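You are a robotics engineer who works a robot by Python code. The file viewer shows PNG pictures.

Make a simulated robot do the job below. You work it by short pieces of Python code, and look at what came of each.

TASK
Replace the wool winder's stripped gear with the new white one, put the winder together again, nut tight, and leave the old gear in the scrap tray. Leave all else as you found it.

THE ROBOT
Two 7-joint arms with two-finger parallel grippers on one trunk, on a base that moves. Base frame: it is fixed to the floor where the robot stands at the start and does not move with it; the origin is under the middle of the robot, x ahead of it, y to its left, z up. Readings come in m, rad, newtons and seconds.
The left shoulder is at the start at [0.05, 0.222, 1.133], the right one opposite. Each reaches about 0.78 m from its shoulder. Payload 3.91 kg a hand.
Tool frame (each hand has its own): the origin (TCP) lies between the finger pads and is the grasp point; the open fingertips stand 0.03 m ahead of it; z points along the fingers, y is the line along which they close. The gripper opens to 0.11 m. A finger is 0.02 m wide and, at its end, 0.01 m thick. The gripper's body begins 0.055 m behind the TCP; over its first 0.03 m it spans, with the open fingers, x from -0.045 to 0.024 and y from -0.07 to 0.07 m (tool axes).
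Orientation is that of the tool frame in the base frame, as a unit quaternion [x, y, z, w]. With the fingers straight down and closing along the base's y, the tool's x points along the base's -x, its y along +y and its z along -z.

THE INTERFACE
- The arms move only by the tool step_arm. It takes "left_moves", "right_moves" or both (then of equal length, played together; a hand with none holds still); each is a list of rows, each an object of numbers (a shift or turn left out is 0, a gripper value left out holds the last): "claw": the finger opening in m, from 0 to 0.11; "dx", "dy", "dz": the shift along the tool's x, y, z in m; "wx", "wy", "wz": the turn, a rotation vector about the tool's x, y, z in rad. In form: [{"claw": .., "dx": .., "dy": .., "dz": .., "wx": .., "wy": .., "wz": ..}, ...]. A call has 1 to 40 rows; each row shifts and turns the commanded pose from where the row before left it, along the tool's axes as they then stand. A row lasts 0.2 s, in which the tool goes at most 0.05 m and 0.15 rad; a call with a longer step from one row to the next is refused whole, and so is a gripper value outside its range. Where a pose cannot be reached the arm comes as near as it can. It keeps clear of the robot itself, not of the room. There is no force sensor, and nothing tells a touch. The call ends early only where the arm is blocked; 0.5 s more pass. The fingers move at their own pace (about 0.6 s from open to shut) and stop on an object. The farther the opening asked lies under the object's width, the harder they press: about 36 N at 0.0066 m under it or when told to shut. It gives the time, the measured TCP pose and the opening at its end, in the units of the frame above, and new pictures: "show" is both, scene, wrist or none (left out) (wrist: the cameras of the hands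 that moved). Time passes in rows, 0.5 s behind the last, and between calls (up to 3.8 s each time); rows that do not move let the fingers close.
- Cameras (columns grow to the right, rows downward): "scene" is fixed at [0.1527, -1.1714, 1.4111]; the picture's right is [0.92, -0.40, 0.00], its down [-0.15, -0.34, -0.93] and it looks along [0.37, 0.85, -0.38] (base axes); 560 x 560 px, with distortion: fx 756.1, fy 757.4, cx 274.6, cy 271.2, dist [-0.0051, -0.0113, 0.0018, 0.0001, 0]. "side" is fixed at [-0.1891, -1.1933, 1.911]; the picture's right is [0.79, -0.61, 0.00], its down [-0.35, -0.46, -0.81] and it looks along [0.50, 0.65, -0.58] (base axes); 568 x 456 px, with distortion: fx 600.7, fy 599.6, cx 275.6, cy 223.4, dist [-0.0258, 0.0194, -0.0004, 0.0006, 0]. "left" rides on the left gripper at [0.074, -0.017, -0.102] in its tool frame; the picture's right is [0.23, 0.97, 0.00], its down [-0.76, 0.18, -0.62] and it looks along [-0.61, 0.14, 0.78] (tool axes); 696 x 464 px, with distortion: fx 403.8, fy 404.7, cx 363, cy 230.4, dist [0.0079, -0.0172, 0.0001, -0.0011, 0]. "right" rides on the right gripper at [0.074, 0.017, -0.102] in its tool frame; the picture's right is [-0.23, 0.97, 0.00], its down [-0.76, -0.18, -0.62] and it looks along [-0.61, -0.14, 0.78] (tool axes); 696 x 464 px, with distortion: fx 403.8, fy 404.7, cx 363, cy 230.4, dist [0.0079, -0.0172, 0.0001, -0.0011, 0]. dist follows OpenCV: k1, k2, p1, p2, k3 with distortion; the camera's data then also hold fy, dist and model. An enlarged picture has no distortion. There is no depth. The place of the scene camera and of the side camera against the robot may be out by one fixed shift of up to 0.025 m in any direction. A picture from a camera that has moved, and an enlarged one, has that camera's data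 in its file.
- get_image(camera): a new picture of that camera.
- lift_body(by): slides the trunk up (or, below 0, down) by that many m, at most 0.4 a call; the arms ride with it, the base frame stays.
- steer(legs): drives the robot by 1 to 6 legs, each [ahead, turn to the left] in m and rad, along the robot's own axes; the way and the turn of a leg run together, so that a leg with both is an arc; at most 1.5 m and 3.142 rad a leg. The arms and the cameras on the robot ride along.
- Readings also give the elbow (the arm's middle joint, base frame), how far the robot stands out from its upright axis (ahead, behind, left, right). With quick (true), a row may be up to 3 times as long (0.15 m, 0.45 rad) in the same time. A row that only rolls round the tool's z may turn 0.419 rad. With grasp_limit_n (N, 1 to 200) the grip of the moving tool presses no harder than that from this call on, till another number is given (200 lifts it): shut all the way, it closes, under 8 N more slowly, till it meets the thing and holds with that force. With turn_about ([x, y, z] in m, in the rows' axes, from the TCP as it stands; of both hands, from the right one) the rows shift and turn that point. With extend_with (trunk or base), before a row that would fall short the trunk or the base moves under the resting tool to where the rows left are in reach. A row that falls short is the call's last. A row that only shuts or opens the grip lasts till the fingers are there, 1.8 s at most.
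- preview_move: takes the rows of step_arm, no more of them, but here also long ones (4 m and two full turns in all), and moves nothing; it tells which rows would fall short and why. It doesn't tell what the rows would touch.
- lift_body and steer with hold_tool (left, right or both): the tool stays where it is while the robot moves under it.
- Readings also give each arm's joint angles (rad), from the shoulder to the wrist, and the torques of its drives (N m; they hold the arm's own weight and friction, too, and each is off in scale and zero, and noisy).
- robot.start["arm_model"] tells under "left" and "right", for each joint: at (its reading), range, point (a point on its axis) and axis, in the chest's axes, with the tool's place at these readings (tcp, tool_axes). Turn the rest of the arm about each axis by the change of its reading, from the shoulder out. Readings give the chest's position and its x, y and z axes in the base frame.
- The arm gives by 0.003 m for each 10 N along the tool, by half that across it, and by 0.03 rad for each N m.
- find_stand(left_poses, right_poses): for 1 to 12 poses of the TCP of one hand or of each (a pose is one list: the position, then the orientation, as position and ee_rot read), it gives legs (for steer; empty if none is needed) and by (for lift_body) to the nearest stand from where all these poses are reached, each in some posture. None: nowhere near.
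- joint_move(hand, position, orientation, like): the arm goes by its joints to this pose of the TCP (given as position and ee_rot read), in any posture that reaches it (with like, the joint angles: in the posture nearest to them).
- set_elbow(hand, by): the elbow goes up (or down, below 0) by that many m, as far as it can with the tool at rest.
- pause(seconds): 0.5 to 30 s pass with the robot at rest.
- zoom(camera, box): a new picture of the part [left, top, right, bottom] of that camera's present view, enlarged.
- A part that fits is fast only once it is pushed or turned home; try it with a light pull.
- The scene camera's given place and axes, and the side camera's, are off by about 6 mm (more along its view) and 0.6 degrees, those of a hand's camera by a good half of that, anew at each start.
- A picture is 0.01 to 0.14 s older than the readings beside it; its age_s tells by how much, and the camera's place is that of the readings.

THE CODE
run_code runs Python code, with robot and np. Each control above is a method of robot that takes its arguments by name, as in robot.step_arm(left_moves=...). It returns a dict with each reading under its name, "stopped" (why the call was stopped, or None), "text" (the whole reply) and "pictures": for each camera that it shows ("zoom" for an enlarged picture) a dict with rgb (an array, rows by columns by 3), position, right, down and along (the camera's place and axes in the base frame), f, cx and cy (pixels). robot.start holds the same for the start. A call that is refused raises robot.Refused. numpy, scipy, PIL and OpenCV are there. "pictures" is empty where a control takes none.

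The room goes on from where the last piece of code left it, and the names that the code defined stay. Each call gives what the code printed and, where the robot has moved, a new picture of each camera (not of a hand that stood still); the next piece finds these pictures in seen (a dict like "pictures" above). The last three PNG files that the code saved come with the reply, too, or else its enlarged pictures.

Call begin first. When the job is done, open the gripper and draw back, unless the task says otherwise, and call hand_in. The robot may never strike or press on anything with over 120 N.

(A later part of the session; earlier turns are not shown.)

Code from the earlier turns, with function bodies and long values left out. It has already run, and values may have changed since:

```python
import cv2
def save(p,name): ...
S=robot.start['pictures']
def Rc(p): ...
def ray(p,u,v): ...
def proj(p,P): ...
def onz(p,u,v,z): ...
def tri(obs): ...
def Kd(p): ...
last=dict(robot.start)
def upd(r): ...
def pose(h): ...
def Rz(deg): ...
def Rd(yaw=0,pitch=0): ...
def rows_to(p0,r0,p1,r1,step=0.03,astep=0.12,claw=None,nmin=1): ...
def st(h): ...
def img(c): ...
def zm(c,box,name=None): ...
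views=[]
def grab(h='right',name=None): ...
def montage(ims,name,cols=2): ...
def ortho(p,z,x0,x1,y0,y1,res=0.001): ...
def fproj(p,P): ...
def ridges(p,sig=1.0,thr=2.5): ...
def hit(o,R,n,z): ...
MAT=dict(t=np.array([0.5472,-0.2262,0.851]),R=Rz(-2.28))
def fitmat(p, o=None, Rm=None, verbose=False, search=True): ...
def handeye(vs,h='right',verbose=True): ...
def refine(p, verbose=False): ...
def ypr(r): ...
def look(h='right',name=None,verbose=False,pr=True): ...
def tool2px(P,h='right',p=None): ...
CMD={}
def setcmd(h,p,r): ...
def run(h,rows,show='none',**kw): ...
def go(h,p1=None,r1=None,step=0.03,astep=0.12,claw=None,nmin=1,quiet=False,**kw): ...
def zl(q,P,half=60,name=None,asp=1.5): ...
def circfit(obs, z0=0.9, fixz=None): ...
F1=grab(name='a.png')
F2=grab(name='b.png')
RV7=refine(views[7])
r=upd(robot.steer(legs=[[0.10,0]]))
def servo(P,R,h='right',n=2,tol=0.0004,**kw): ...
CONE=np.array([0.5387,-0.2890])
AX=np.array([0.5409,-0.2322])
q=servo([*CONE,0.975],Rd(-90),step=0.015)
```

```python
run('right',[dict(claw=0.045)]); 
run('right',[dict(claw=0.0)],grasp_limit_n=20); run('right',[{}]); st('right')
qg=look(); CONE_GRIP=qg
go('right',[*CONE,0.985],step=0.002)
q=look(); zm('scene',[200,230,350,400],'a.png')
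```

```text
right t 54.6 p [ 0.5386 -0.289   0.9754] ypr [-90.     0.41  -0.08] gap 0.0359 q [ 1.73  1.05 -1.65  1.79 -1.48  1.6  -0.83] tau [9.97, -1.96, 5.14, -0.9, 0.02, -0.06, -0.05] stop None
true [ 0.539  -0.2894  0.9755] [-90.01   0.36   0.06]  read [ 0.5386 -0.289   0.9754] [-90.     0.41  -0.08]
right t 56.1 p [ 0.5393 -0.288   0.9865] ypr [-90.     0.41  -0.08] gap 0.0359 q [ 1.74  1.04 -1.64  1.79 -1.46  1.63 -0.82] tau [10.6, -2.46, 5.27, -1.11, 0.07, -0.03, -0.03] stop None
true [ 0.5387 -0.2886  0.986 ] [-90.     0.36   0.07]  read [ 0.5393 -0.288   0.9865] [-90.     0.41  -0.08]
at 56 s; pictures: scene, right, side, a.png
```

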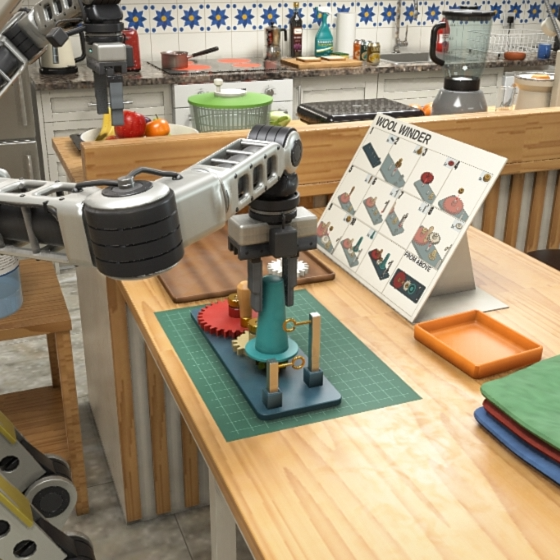

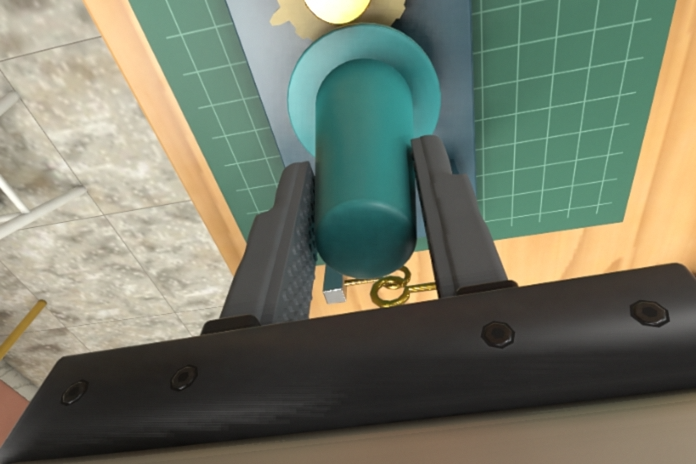

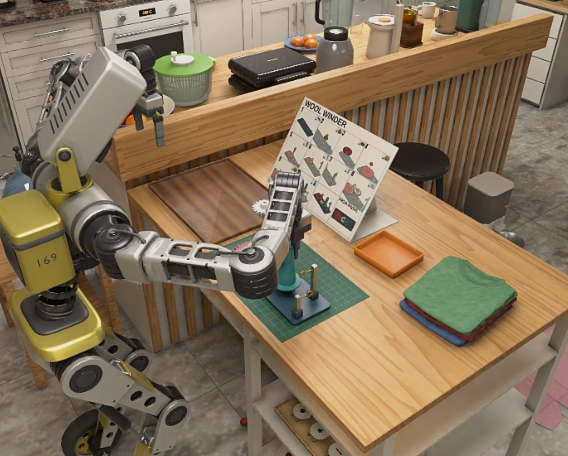

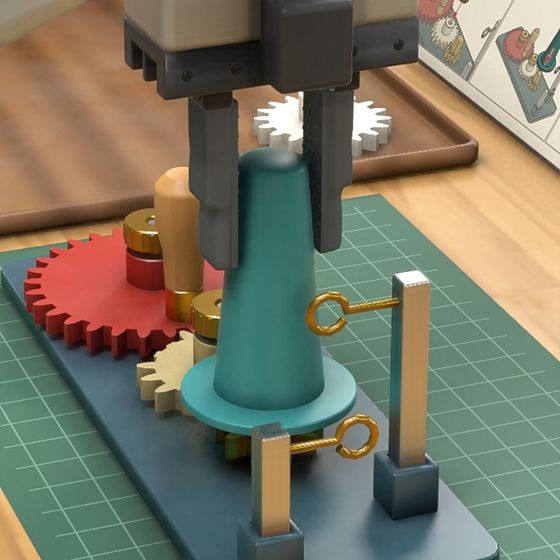

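```python
go('right',[*CONE,1.01],step=0.004); q=look(); zm('scene',[200,230,350,400],'a.png')
go('right',[*CONE,1.04],step=0.005); q=look(); zm('scene',[200,230,350,400],'b.png')
```

```text
right t 57.9 p [ 0.5379 -0.2894  1.0119] ypr [-90.     0.41  -0.08] gap 0.0359 q [ 1.78  1.04 -1.61  1.77 -1.43  1.69 -0.83] tau [10.66, -2.81, 5.23, -1.27, 0.03, -0.01, -0.04] stop None
true [ 0.5385 -0.289   1.011 ] [-90.02   0.38   0.06]  read [ 0.5379 -0.2894  1.0119] [-90.     0.41  -0.08]
right t 59.6 p [ 0.5386 -0.2883  1.0402] ypr [-90.     0.41   0.08] gap 0.0359 q [ 1.83  1.02 -1.57  1.74 -1.39  1.76 -0.83] tau [10.51, -3.04, 5.17, -1.47, 0.07, 0.0, -0.08] stop None
true [ 0.5386 -0.289   1.0404] [-90.01   0.37   0.12]  read [ 0.5386 -0.2883  1.0402] [-90.     0.41   0.08]
at 60 s; pictures: scene, right, side, a.png, b.png
```

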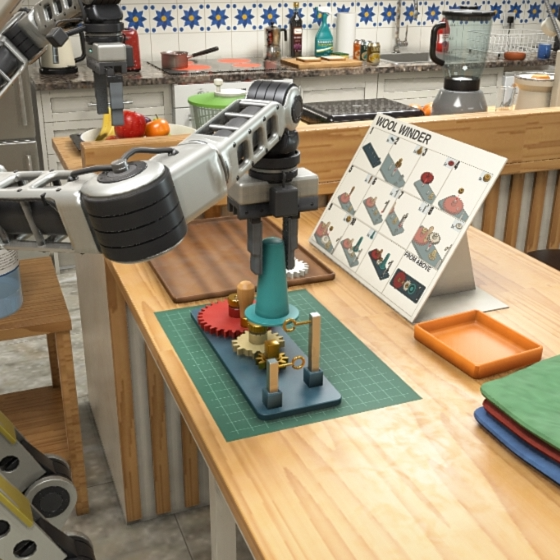

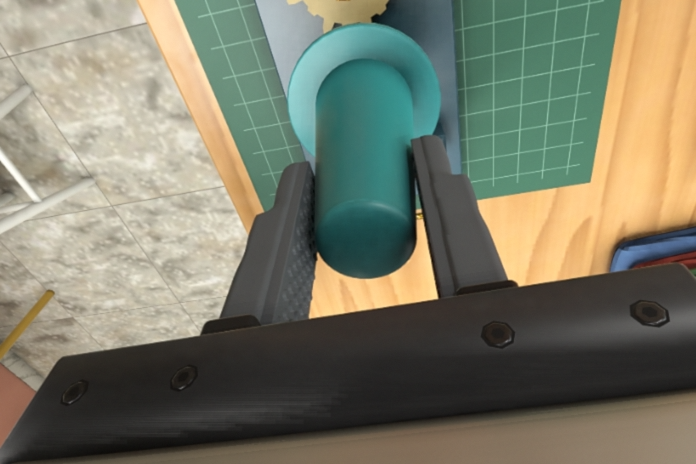

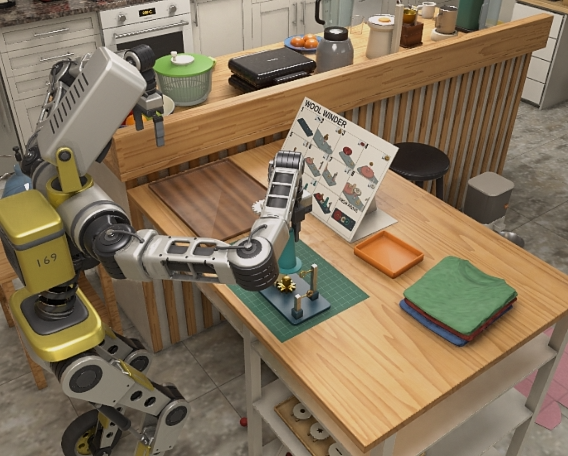

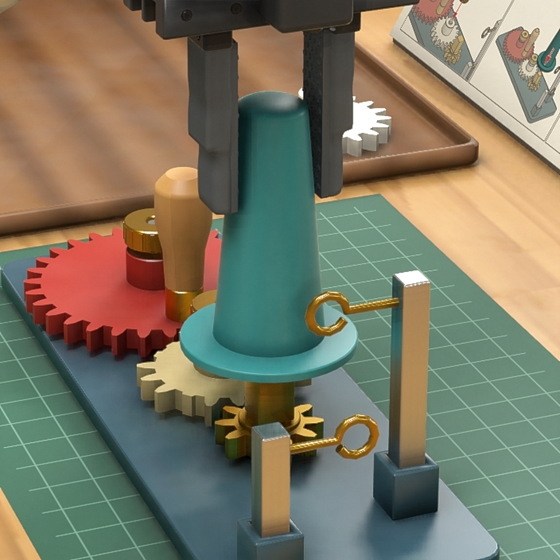

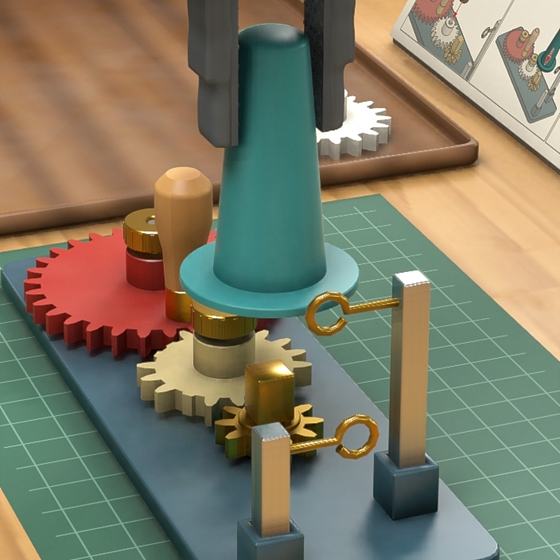

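```python
CPARK=np.array([0.655,-0.30])
go('right',[*CONE,1.08],step=0.015,quiet=True)
go('right',[*CPARK,1.08],step=0.015,quiet=True)
go('right',[*CPARK,0.97],step=0.015,quiet=True)
go('right',[*CPARK,0.951],step=0.004); q=look(); zm('scene',[290,290,420,420],'a.png')
```

```text
right t 66.1 p [ 0.6539 -0.2997  0.9658] ypr [-90.16   0.     0.49] gap 0.0323 q [ 1.63  0.72 -1.6   1.16 -1.54  1.59 -1.13] tau [2.27, -1.88, -0.4, 0.56, 0.23, -0.74, 0.02] stop None
true [ 0.6543 -0.3001  0.9656] [-90.06   0.02   0.45]  read [ 0.6539 -0.2997  0.9658] [-90.16   0.     0.49]
at 66 s; pictures: scene, right, side, a.png
```

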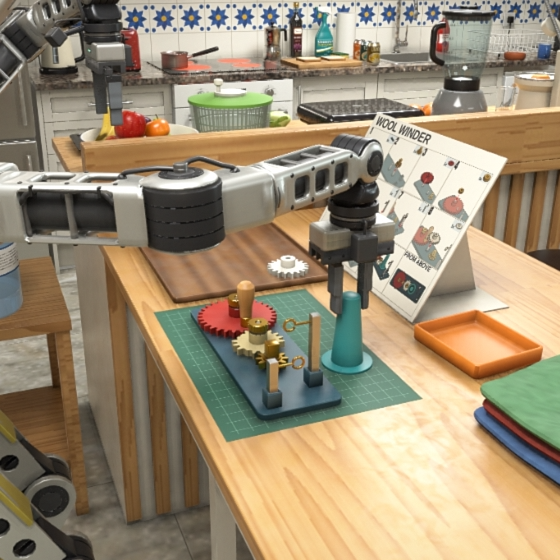

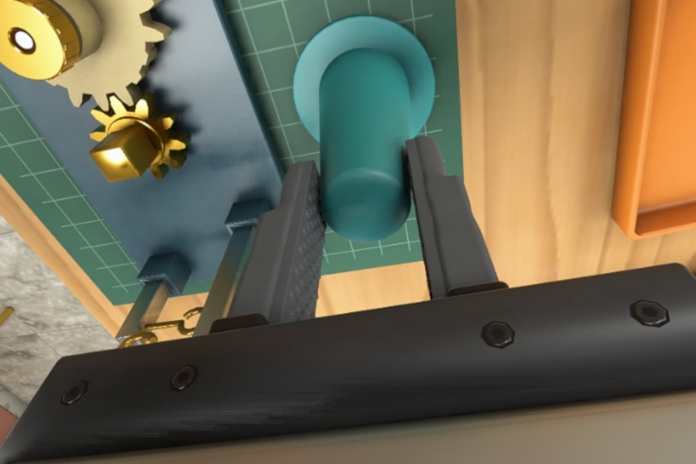

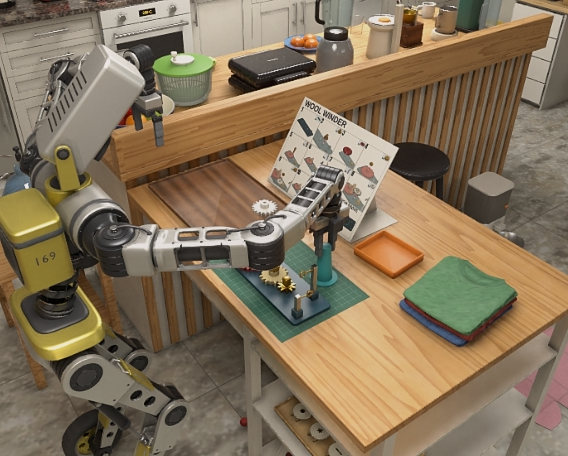

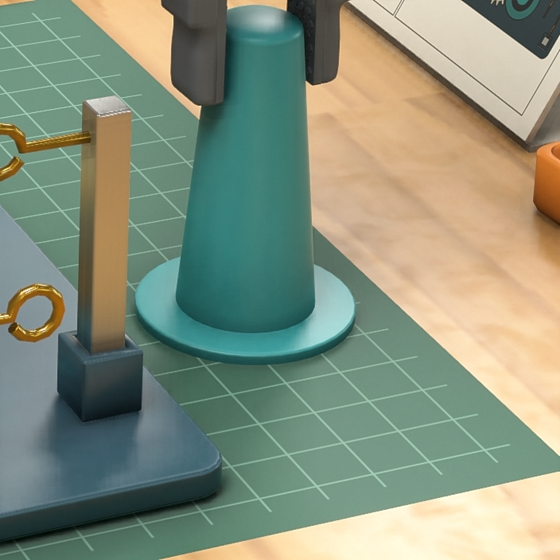

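```python
go('right',[*CPARK,0.9655],step=0.004); q=look()
run('right',[dict(claw=0.06)]); run('right',[{}]); q=look(); st('right')
go('right',[*CPARK,1.03],step=0.015); q=look()
zm('scene',[290,290,420,420],'a.png')
```

```text
right t 67.2 p [ 0.6541 -0.3     0.966 ] ypr [-90.16   0.     0.32] gap 0.0323 q [ 1.63  0.73 -1.6   1.17 -1.53  1.6  -1.13] tau [14.67, -1.68, 4.8, -0.83, 0.14, -0.01, -0.08] stop None
true [ 0.6546 -0.3002  0.9657] [-90.06   0.04   0.36]  read [ 0.6541 -0.3     0.966 ] [-90.16   0.     0.32]
true [ 0.6545 -0.3004  0.9663] [-90.07   0.03   0.2 ]  read [ 0.6548 -0.3004  0.9657] [-90.16   0.     0.16]
right t 68.1 p [ 0.6548 -0.3004  0.9657] ypr [-90.16   0.     0.16] gap 0.0602 q [ 1.63  0.73 -1.6   1.17 -1.53  1.6  -1.13] tau [13.49, -0.99, 4.59, -0.46, 0.02, -0.06, -0.05] stop None
right t 69.6 p [ 0.6556 -0.2999  1.03  ] ypr [-90.16   0.     0.16] gap 0.0602 q [ 1.77  0.7  -1.62  1.12 -1.47  1.71 -1.15] tau [13.92, -2.18, 4.64, -0.88, 0.05, 0.03, -0.03] stop None
true [ 0.654  -0.3001  1.0303] [-90.04   0.03   0.22]  read [ 0.6556 -0.2999  1.03  ] [-90.16   0.     0.16]
at 70 s; pictures: scene, right, side, a.png
```

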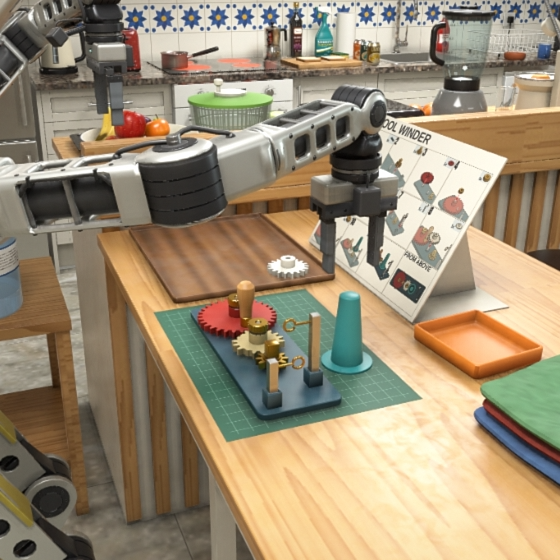

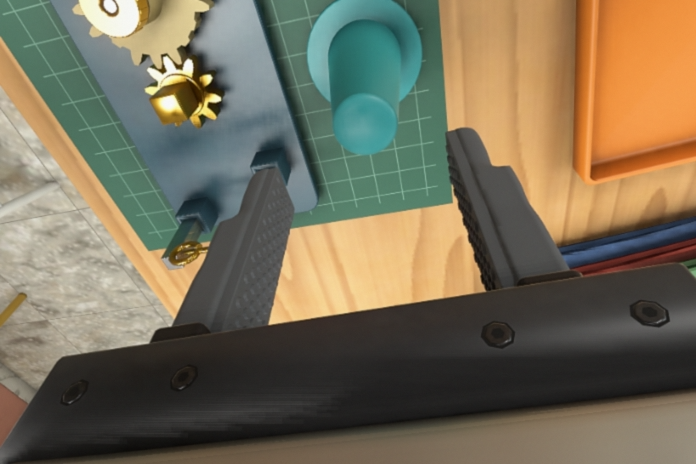

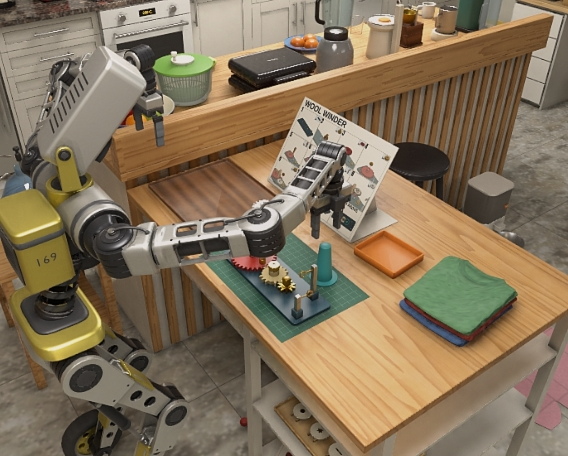

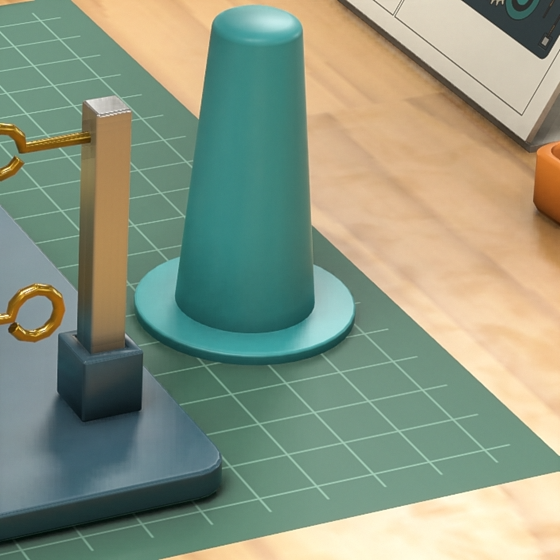

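```python
go('right',[0.60,-0.27,1.04],quiet=True)
go('right',[0.50,-0.26,1.03],Rd(0),claw=0.11,quiet=True)
go('right',[0.50,-0.26,1.0],Rd(0))
Q3=look(); Z3=zl(Q3,[*CONE,0.885],55,'a.png')
def orth(p,z,c,half,res=0.0002):
    xs=c[0]+half-np.arange(int(2*half/res))*res; ys=c[1]+half-np.arange(int(2*half/res))*res
    X,Y=np.meshgrid(xs,ys,indexing='ij')
    uv=fproj(p,np.stack([X,Y,np.full_like(X,z)],-1).reshape(-1,3)).reshape(X.shape+(2,)).astype(np.float32)
    return cv2.remap(p['rgb'],uv[...,0],uv[...,1],cv2.INTER_CUBIC)
Z3g=zl(Q3,[0.54,-0.24,0.877],110,'b.png')
go('right',[0.50,-0.26,1.03],Rd(0),quiet=True)
go('right',[0.575,-0.26,1.03],Rd(-180),quiet=True)
Q4=look(); Z4=zl(Q4,[*CONE,0.885],50,'c.png'); Z4g=zl(Q4,[0.54,-0.24,0.877],100)
```

```text
right t 74.4 p [ 0.5009 -0.2602  1.0003] ypr [-0.34 -0.   -0.11] gap 0.1101 q [ 1.69  1.06 -1.52  1.97 -1.45  1.7  -2.22] tau [9.74, -1.05, 4.99, -1.19, 0.09, 0.06, -0.1] stop None
true [ 0.5007 -0.2596  1.0003] [-0.28  0.01 -0.08]  read [ 0.5009 -0.2602  1.0003] [-0.34 -0.   -0.11]
true [ 0.5748 -0.26    1.0305] [-179.65   -0.1    -0.12]  read [ 0.5753 -0.2601  1.0315] [179.77  -0.11  -0.11]
at 81 s; pictures: scene, right, side, a.png, b.png, c.png
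```

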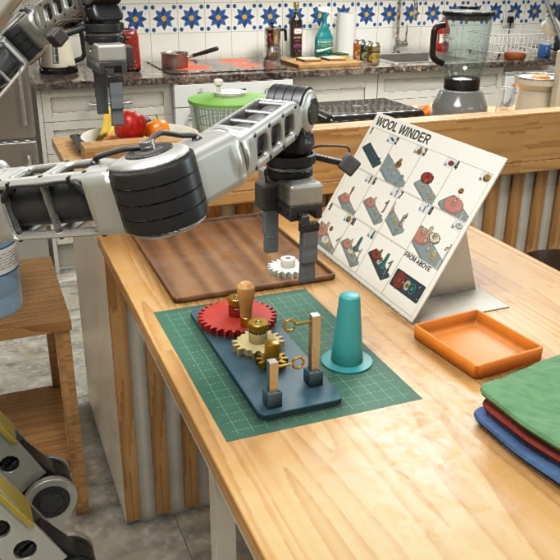

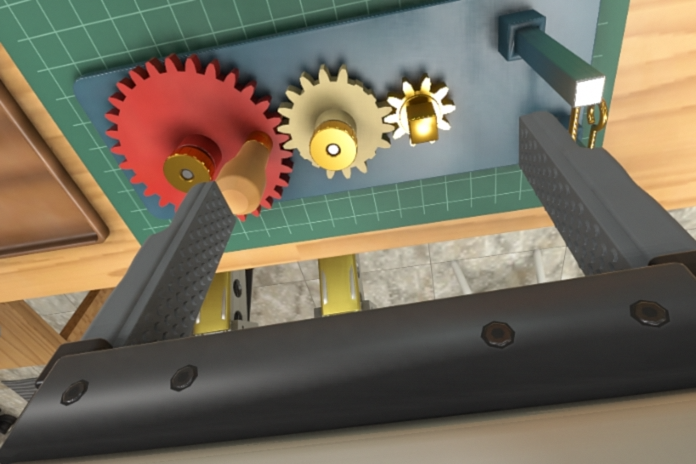

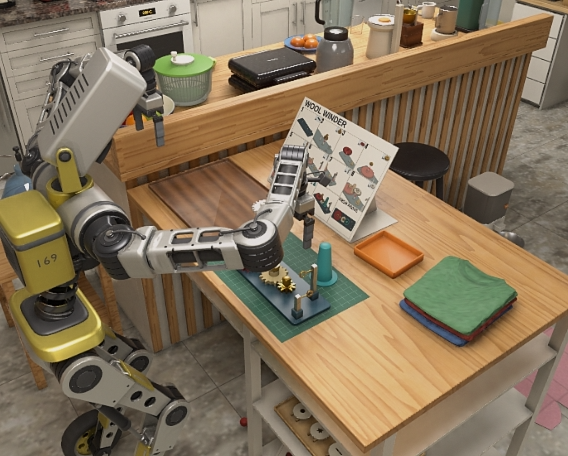

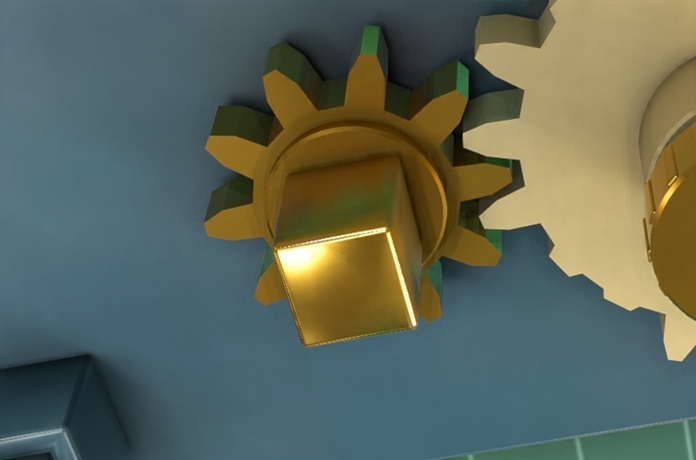

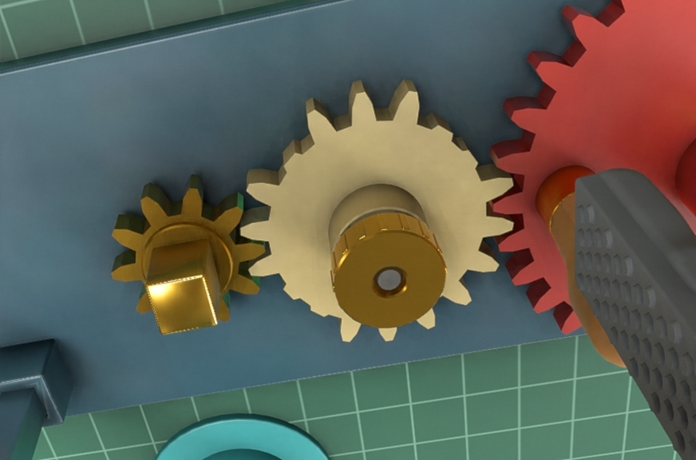

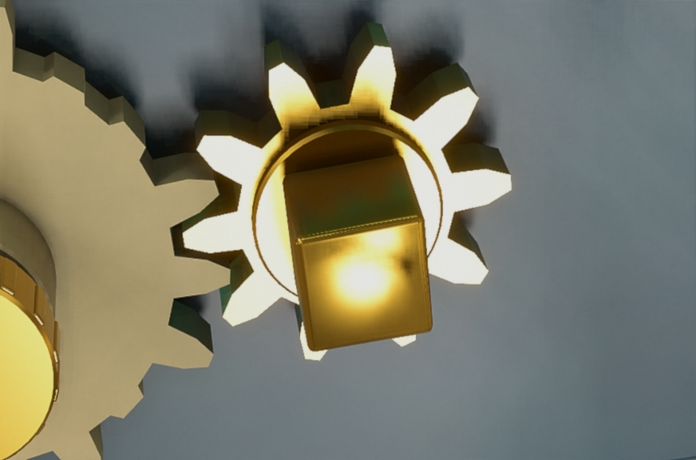

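```python
cs=[tri([(Z3,*a),(Z4,*b)]) for a,b in (((273,247),(432,332)),((388,228),(309,352)),((417,328),(296,241)),((305,348),(423,216)))]
for c in cs: print(c)
C=np.array([c[0] for c in cs]); print('centre',C.mean(0))
for i in range(4):
    d=C[(i+1)%4]-C[i]; print(np.linalg.norm(d),np.degrees(np.arctan2(d[1],d[0])))
def ang(P,c): d=np.array(P)[:2]-c; return round(float(np.degrees(np.arctan2(d[1],d[0]))),1),round(float(np.linalg.norm(d)),4)
print('old teeth',[ang(onz(Z3g,u,v,0.877),AX) for u,v in ((513,183),(513,225),(498,266),(470,301),(431,327),(390,341),(347,341),(246,186),(241,229),(249,269),(311,112),(359,94),(409,93))])
print('pinion teeth',[ang(onz(Z3,u,v,0.877),CONE) for u,v in ((511,176),(499,259),(461,95),(370,55),(271,74),(207,143),(206,229))])
print('pinion z',tri([(Z3,511,176),(Z4,184,239)]))
montage([orth(Z3g,0.877,[0.541,-0.24],0.07,0.0002),orth(Z4g,0.877,[0.541,-0.24],0.07,0.0002)],'a.png')
```

```text
(array([ 0.5301, -0.2964,  0.9017]), array([0.0004, 0.0004]))
(array([ 0.5308, -0.2802,  0.9019]), array([0., 0.]))
(array([ 0.5469, -0.2807,  0.9018]), array([0.0003, 0.0003]))
(array([ 0.5466, -0.2971,  0.9016]), array([0.0004, 0.0004]))
centre [ 0.5386 -0.2886  0.9017]
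0.01626593953816644 87.37459138556333
0.016115963264084272 -1.7873747375730131
0.016390723717878888 -91.12951787333539
0.016542582261596227 177.77937612608426
old teeth [(97.2, 0.0395), (78.3, 0.0394), (58.8, 0.0394), (38.8, 0.0393), (17.9, 0.0392), (-1.7, 0.0396), (-21.7, 0.0392), (-122.6, 0.0398), (-103.4, 0.0391), (-83.9, 0.039), (-162.3, 0.0393), (178.3, 0.0391), (159.1, 0.0389)]
pinion teeth [(87.5, 0.024), (53.2, 0.0238), (123.2, 0.0237), (157.8, 0.0235), (-166.2, 0.023), (-128.9, 0.0229), (-92.5, 0.0227)]
pinion z (array([ 0.5397, -0.2653,  0.8771]), array([0.0003, 0.0003]))
at 81 s; pictures: a.png
```

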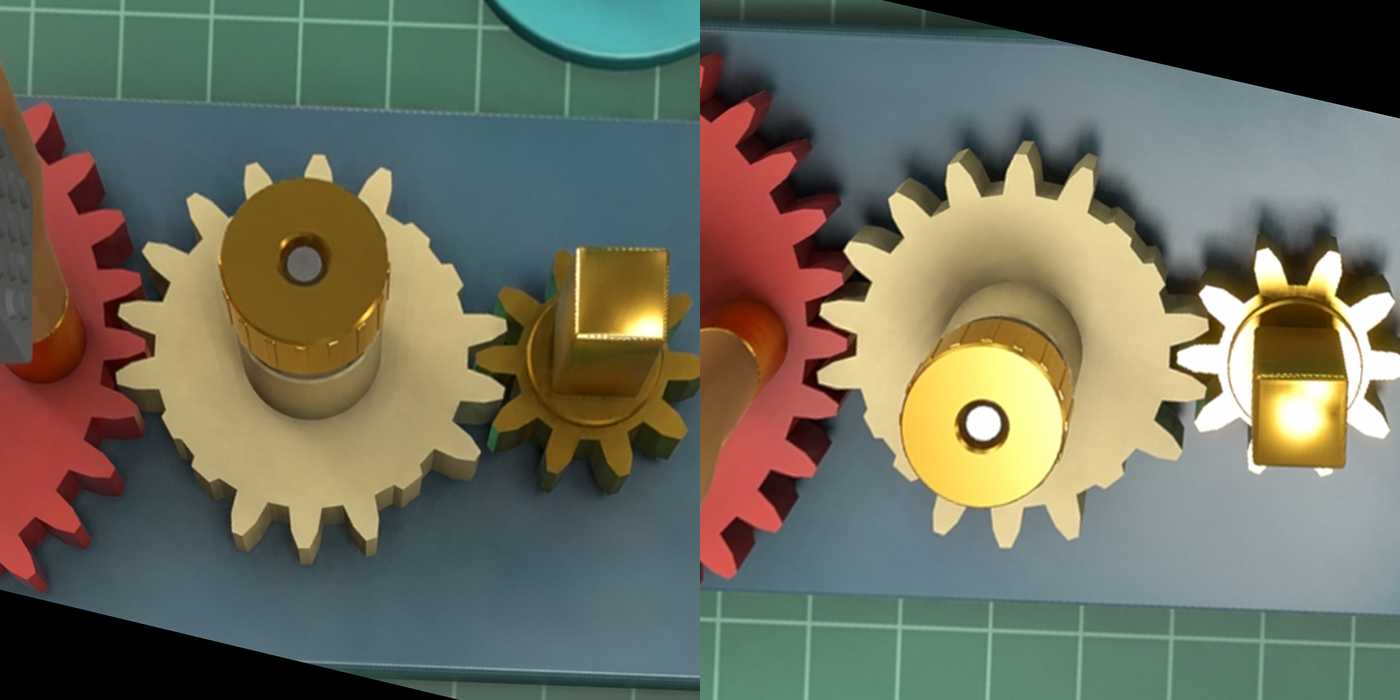

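```python
PIN=np.array([0.5386,-0.2886]); SQ0=-1.9
YAW={'right':-180.}
def spin(dyaw,dz=0,h='right',rate=20.,**kw):
    # pure roll about the tool z by dyaw deg (counter-clockwise from above is +), rising by dz
    n=int(np.ceil(abs(dyaw)/rate)) or 1
    if dz!=0: n=max(n,int(np.ceil(abs(dyaw)/8.4)))
    row=dict(wz=float(-np.radians(dyaw)/n))
    if dz!=0: row['dz']=float(-dz/n)
    r=run(h,[row]*n,**kw)
    p,R=CMD[h]; setcmd(h,p+[0,0,dz],Rz(dyaw)*R); YAW[h]+=dyaw
    if r['stopped'] or r['extra']:
        st(h); setcmd(h,*pose(h)); raise RuntimeError('spin ended early')
    return r
go('right',[*AX,1.02],claw=0.04,quiet=True)
spin(-90)
q=look(); setcmd('right',q['TP'],q['TR'])
go('right',[*AX,0.96],Rd(-270),step=0.015,quiet=True); q=look()
go('right',[*AX,0.9285],Rd(-270),step=0.006); q=look()
zm('scene',[215,280,305,370],'a.png'); zl(q,[*AX,0.90],70,'b.png')
```

```text
true [ 0.5415 -0.2321  1.0205] [89.66  0.07 -0.09]  read [ 0.5416 -0.2319  1.0209] [89.84  0.08 -0.08]
true [ 0.5412 -0.2313  0.9602] [90.04  0.09 -0.07]  read [ 0.5414 -0.2316  0.9598] [89.84  0.16 -0.16]
right t 86.9 p [ 0.5412 -0.2306  0.9289] ypr [89.84  0.16 -0.16] gap 0.04 q [ 1.77  0.9  -1.85  1.82 -1.48  1.42  2.48] tau [10.45, -1.81, 4.84, -0.69, -0.07, -0.09, -0.02] stop None
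true [ 0.5409 -0.2313  0.9291] [90.04  0.06 -0.06]  read [ 0.5412 -0.2306  0.9289] [89.84  0.16 -0.16]
at 87 s; pictures: scene, right, side, a.png, b.png
```

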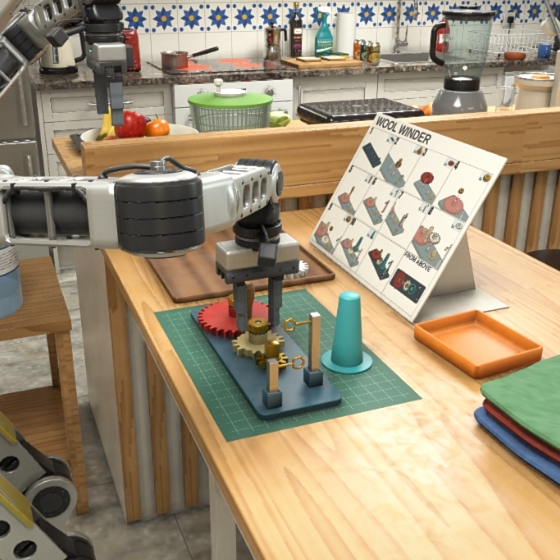

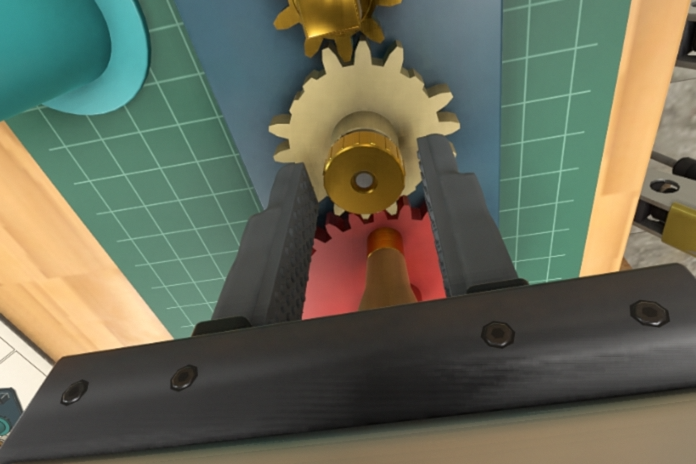

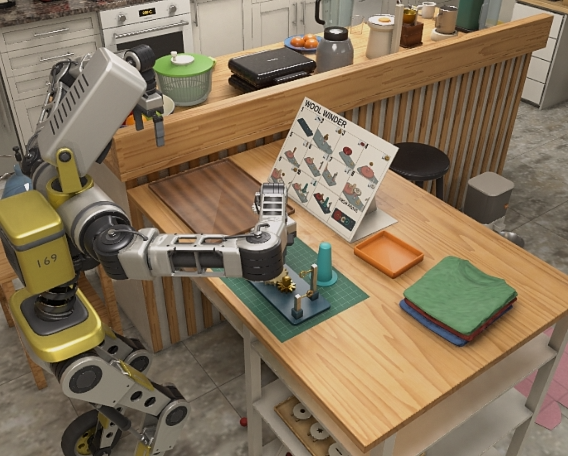

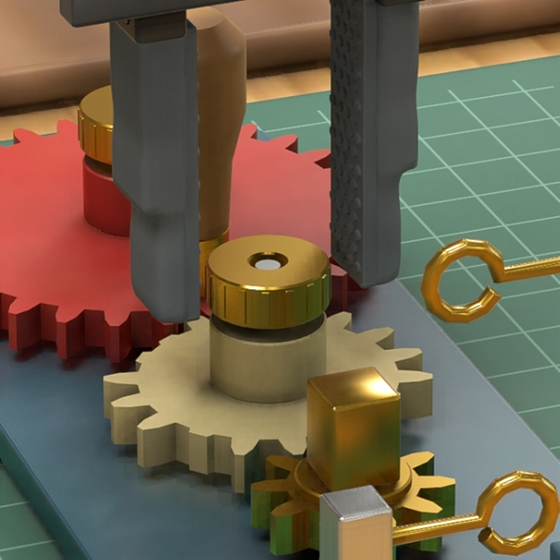

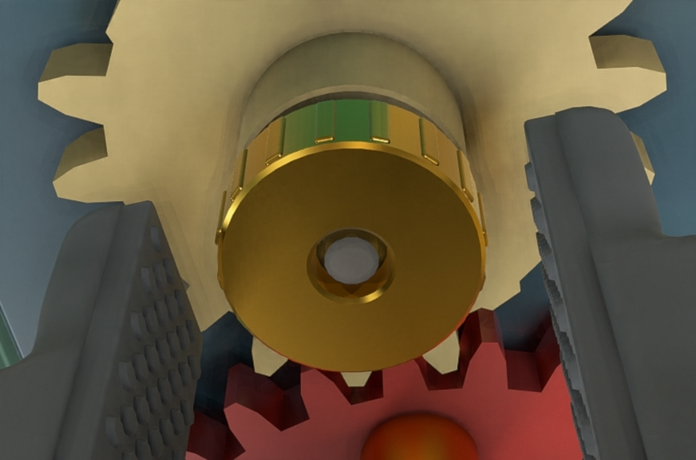

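```python
ZG=0.9258
setcmd('right',q['TP'],q['TR']); go('right',[*AX,ZG],Rd(-270),quiet=True); q=look()
run('right',[dict(claw=0.0)],grasp_limit_n=200); run('right',[{}]); st('right'); q=look()
za=zm('scene',[185,270,345,430]); w0=zl(q,[*AX,0.90],70)
spin(30,rate=6); st('right'); q=look()
zb=zm('scene',[185,270,345,430]); w1=zl(q,[*AX,0.90],70)
montage([za['rgb'],zb['rgb']],'a.png'); montage([w0['rgb'],w1['rgb']],'b.png')
```

```text
true [ 0.5408 -0.2318  0.9257] [90.08 -0.1   0.26]  read [ 0.5399 -0.2322  0.9245] [89.92 -0.08  0.4 ]
right t 88.2 p [ 0.5403 -0.2322  0.9246] ypr [90.   -0.16  0.32] gap 0.0279 q [ 1.76  0.9  -1.85  1.81 -1.48  1.41  2.47] tau [10.71, -1.76, 4.93, -0.55, 0.16, 0.08, -0.04] stop None
true [ 0.5412 -0.2322  0.9255] [90.07 -0.15  0.36]  read [ 0.5403 -0.2322  0.9246] [90.   -0.16  0.32]
right t 89.6 p [ 0.5415 -0.2322  0.9257] ypr [119.59  -0.45   0.13] gap 0.0275 q [ 1.74  0.9  -1.82  1.81 -1.49  1.43  1.94] tau [10.41, -1.88, 5.19, -0.7, -0.05, 0.04, -0.21] stop None
true [ 0.5412 -0.2325  0.9255] [119.26  -0.46   0.07]  read [ 0.5415 -0.2322  0.9257] [119.59  -0.45   0.13]
at 90 s; pictures: scene, right, side, a.png, b.png
```

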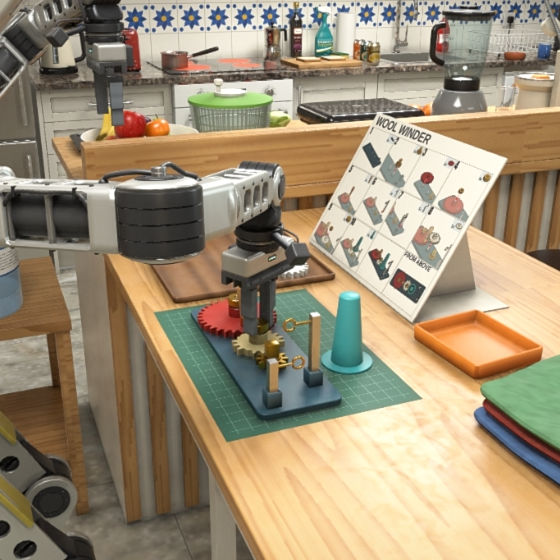

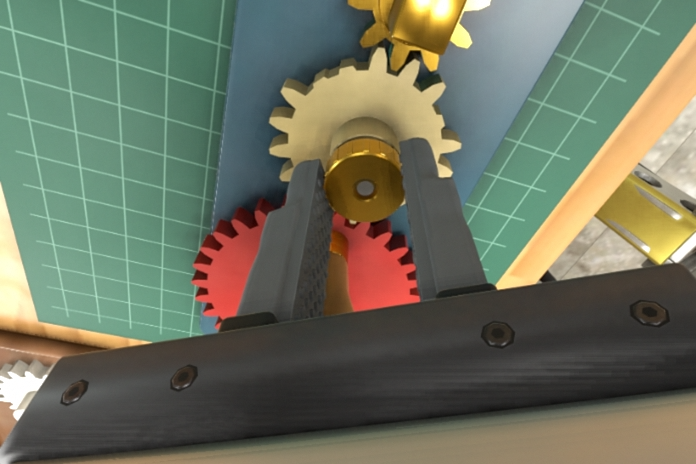

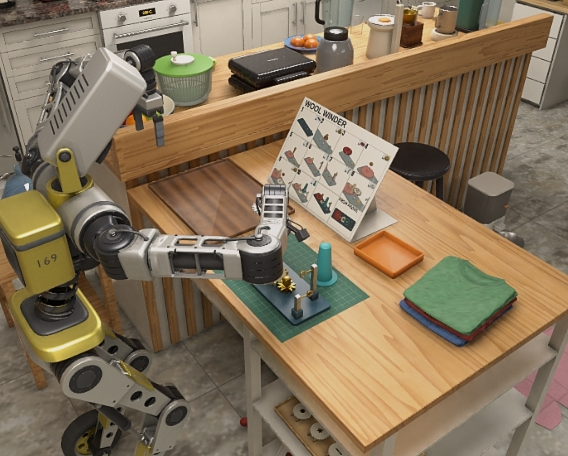

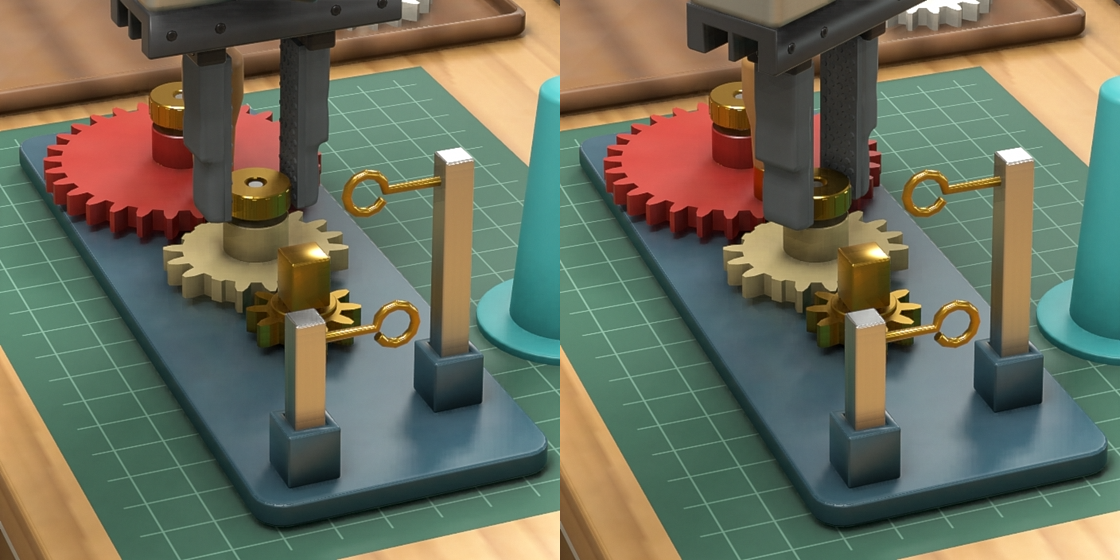

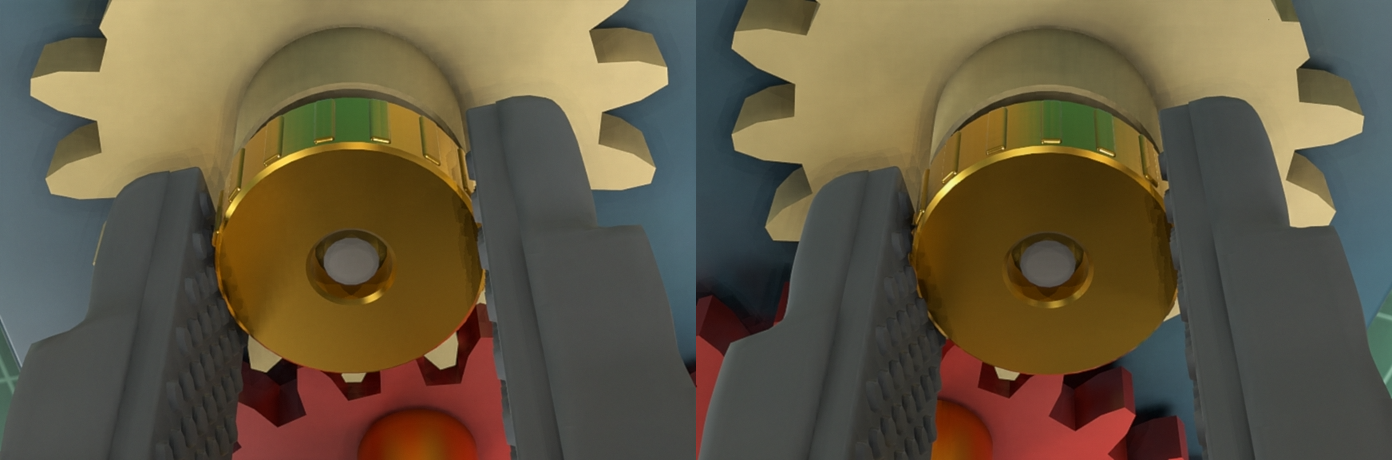

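```python
print([ang(onz(w0,u,v,0.907),AX) for u,v in ((235,192),(273,158),(325,140),(381,140),(431,159),(468,195))])
print([ang(onz(w1,u-696,v,0.907),AX) for u,v in ((919,215),(948,174),(995,149),(1051,141),(1107,150),(1152,179))])
print(last['right_joint torques'])
for i in range(3):
    spin(8,rate=4); q=look(); print(last['right_joint torques'],last['right_finger_gap']); globals()['w%d'%(i+2)]=zl(q,[*AX,0.90],70)
montage([w1['rgb'],w2['rgb'],w3['rgb'],w4['rgb']],'b.png')
```

```text
[(-50.3, 0.0148), (-72.0, 0.015), (-93.6, 0.015), (-115.0, 0.0151), (-136.1, 0.0151), (-158.2, 0.0149)]
[(-10.2, 0.0147), (-32.6, 0.0151), (-54.1, 0.0151), (-75.9, 0.0151), (-97.6, 0.0153), (-119.3, 0.0153)]
[10.41, -1.88, 5.19, -0.7, -0.05, 0.04, -0.21]
true [ 0.5413 -0.2324  0.9256] [127.84  -0.44   0.07]  read [ 0.5416 -0.2321  0.9257] [128.05  -0.57   0.15]
[10.68, -1.54, 5.27, -0.54, 0.03, 0.0, -0.14] 0.0275
true [ 0.5413 -0.2324  0.9256] [135.78  -0.46   0.09]  read [ 0.5417 -0.232   0.9258] [136.1   -0.36   0.02]
[10.5, -1.66, 5.2, -0.76, -0.04, 0.0, -0.1] 0.0275
true [ 0.5413 -0.2323  0.9256] [143.74  -0.46   0.08]  read [ 0.5417 -0.232   0.9258] [144.    -0.44   0.14]
[10.33, -1.65, 5.02, -0.84, -0.06, 0.04, -0.11] 0.0275
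at 92 s; pictures: scene, right, side, b.png
```

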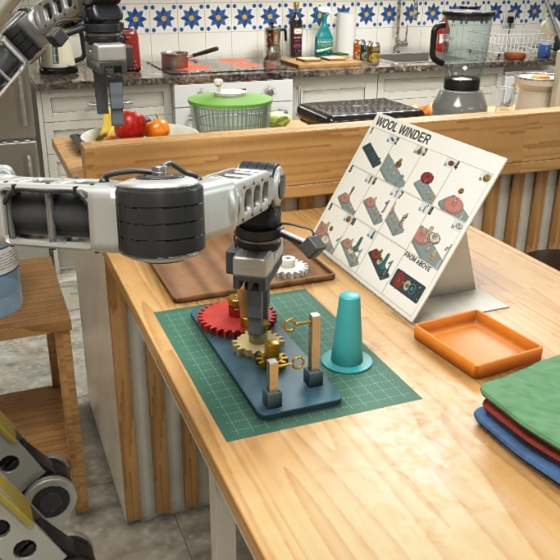

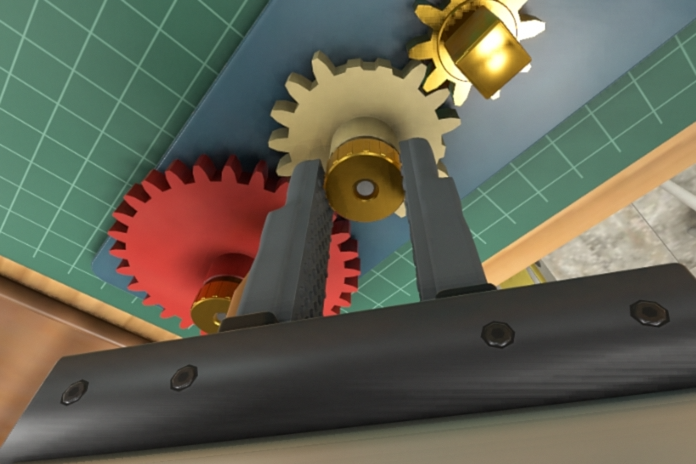

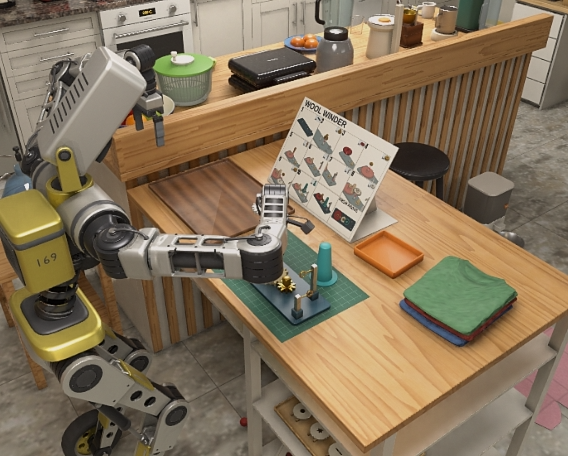

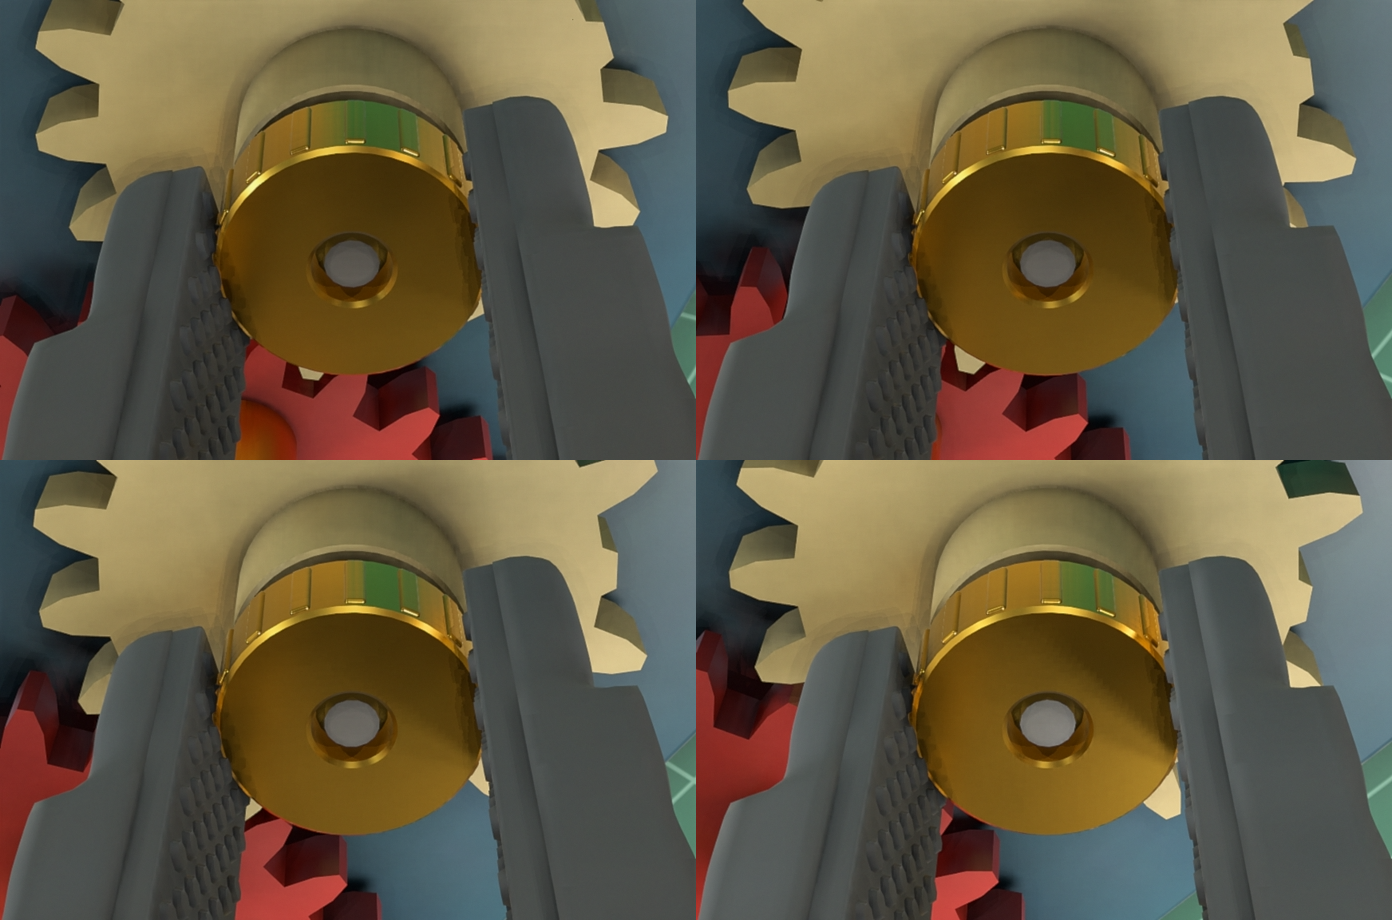

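```python
print(YAW)
ws=[]
for i in range(3):
    spin(72,rate=12); q=look(); print(last['right_joint torques'],last['right_finger_gap'],last['right_joint angles'][6]); ws.append(zl(q,[*AX,0.90],70))
run('right',[dict(claw=0.038)]); run('right',[{}]); q=look(); ws.append(zl(q,[*AX,0.90],70))
montage([w['rgb'] for w in ws],'b.png')
print(YAW)
spin(-270); q=look(); zm('scene',[215,280,305,370],'a.png'); w=zl(q,[*AX,0.90],70,'c.png')
```

```text
{'right': -216.0}
true [ 0.541  -0.2322  0.9258] [-144.44   -0.12   -0.27]  read [ 0.5401 -0.231   0.9254] [-143.89   -0.11   -0.4 ]
[10.37, -0.93, 4.75, -1.1, -0.27, 0.58, -0.1] 0.0275 0.267
true [ 0.5406 -0.2324  0.9261] [-72.56   0.42  -0.02]  read [ 0.54   -0.2307  0.9268] [-72.02   0.51  -0.08]
[10.29, -0.62, 4.78, -1.14, -0.16, 0.53, -0.1] 0.0275 -0.988
true [ 0.541  -0.2325  0.9264] [-0.17  0.35  0.11]  read [ 0.5398 -0.2309  0.927 ] [0.11 0.34 0.  ]
[10.32, -1.7, 4.19, -0.3, -0.13, -0.08, -0.12] 0.0275 -2.243
true [ 0.5409 -0.2325  0.9253] [0.28 0.37 0.07]  read [ 0.5411 -0.2309  0.925 ] [0.23 0.23 0.12]
{'right': 0.0}
true [ 0.5414 -0.2326  0.9256] [90.15 -0.15  0.05]  read [ 0.5414 -0.2312  0.9254] [89.76  0.    0.  ]
at 100 s; pictures: scene, right, side, b.png, a.png, c.png
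```

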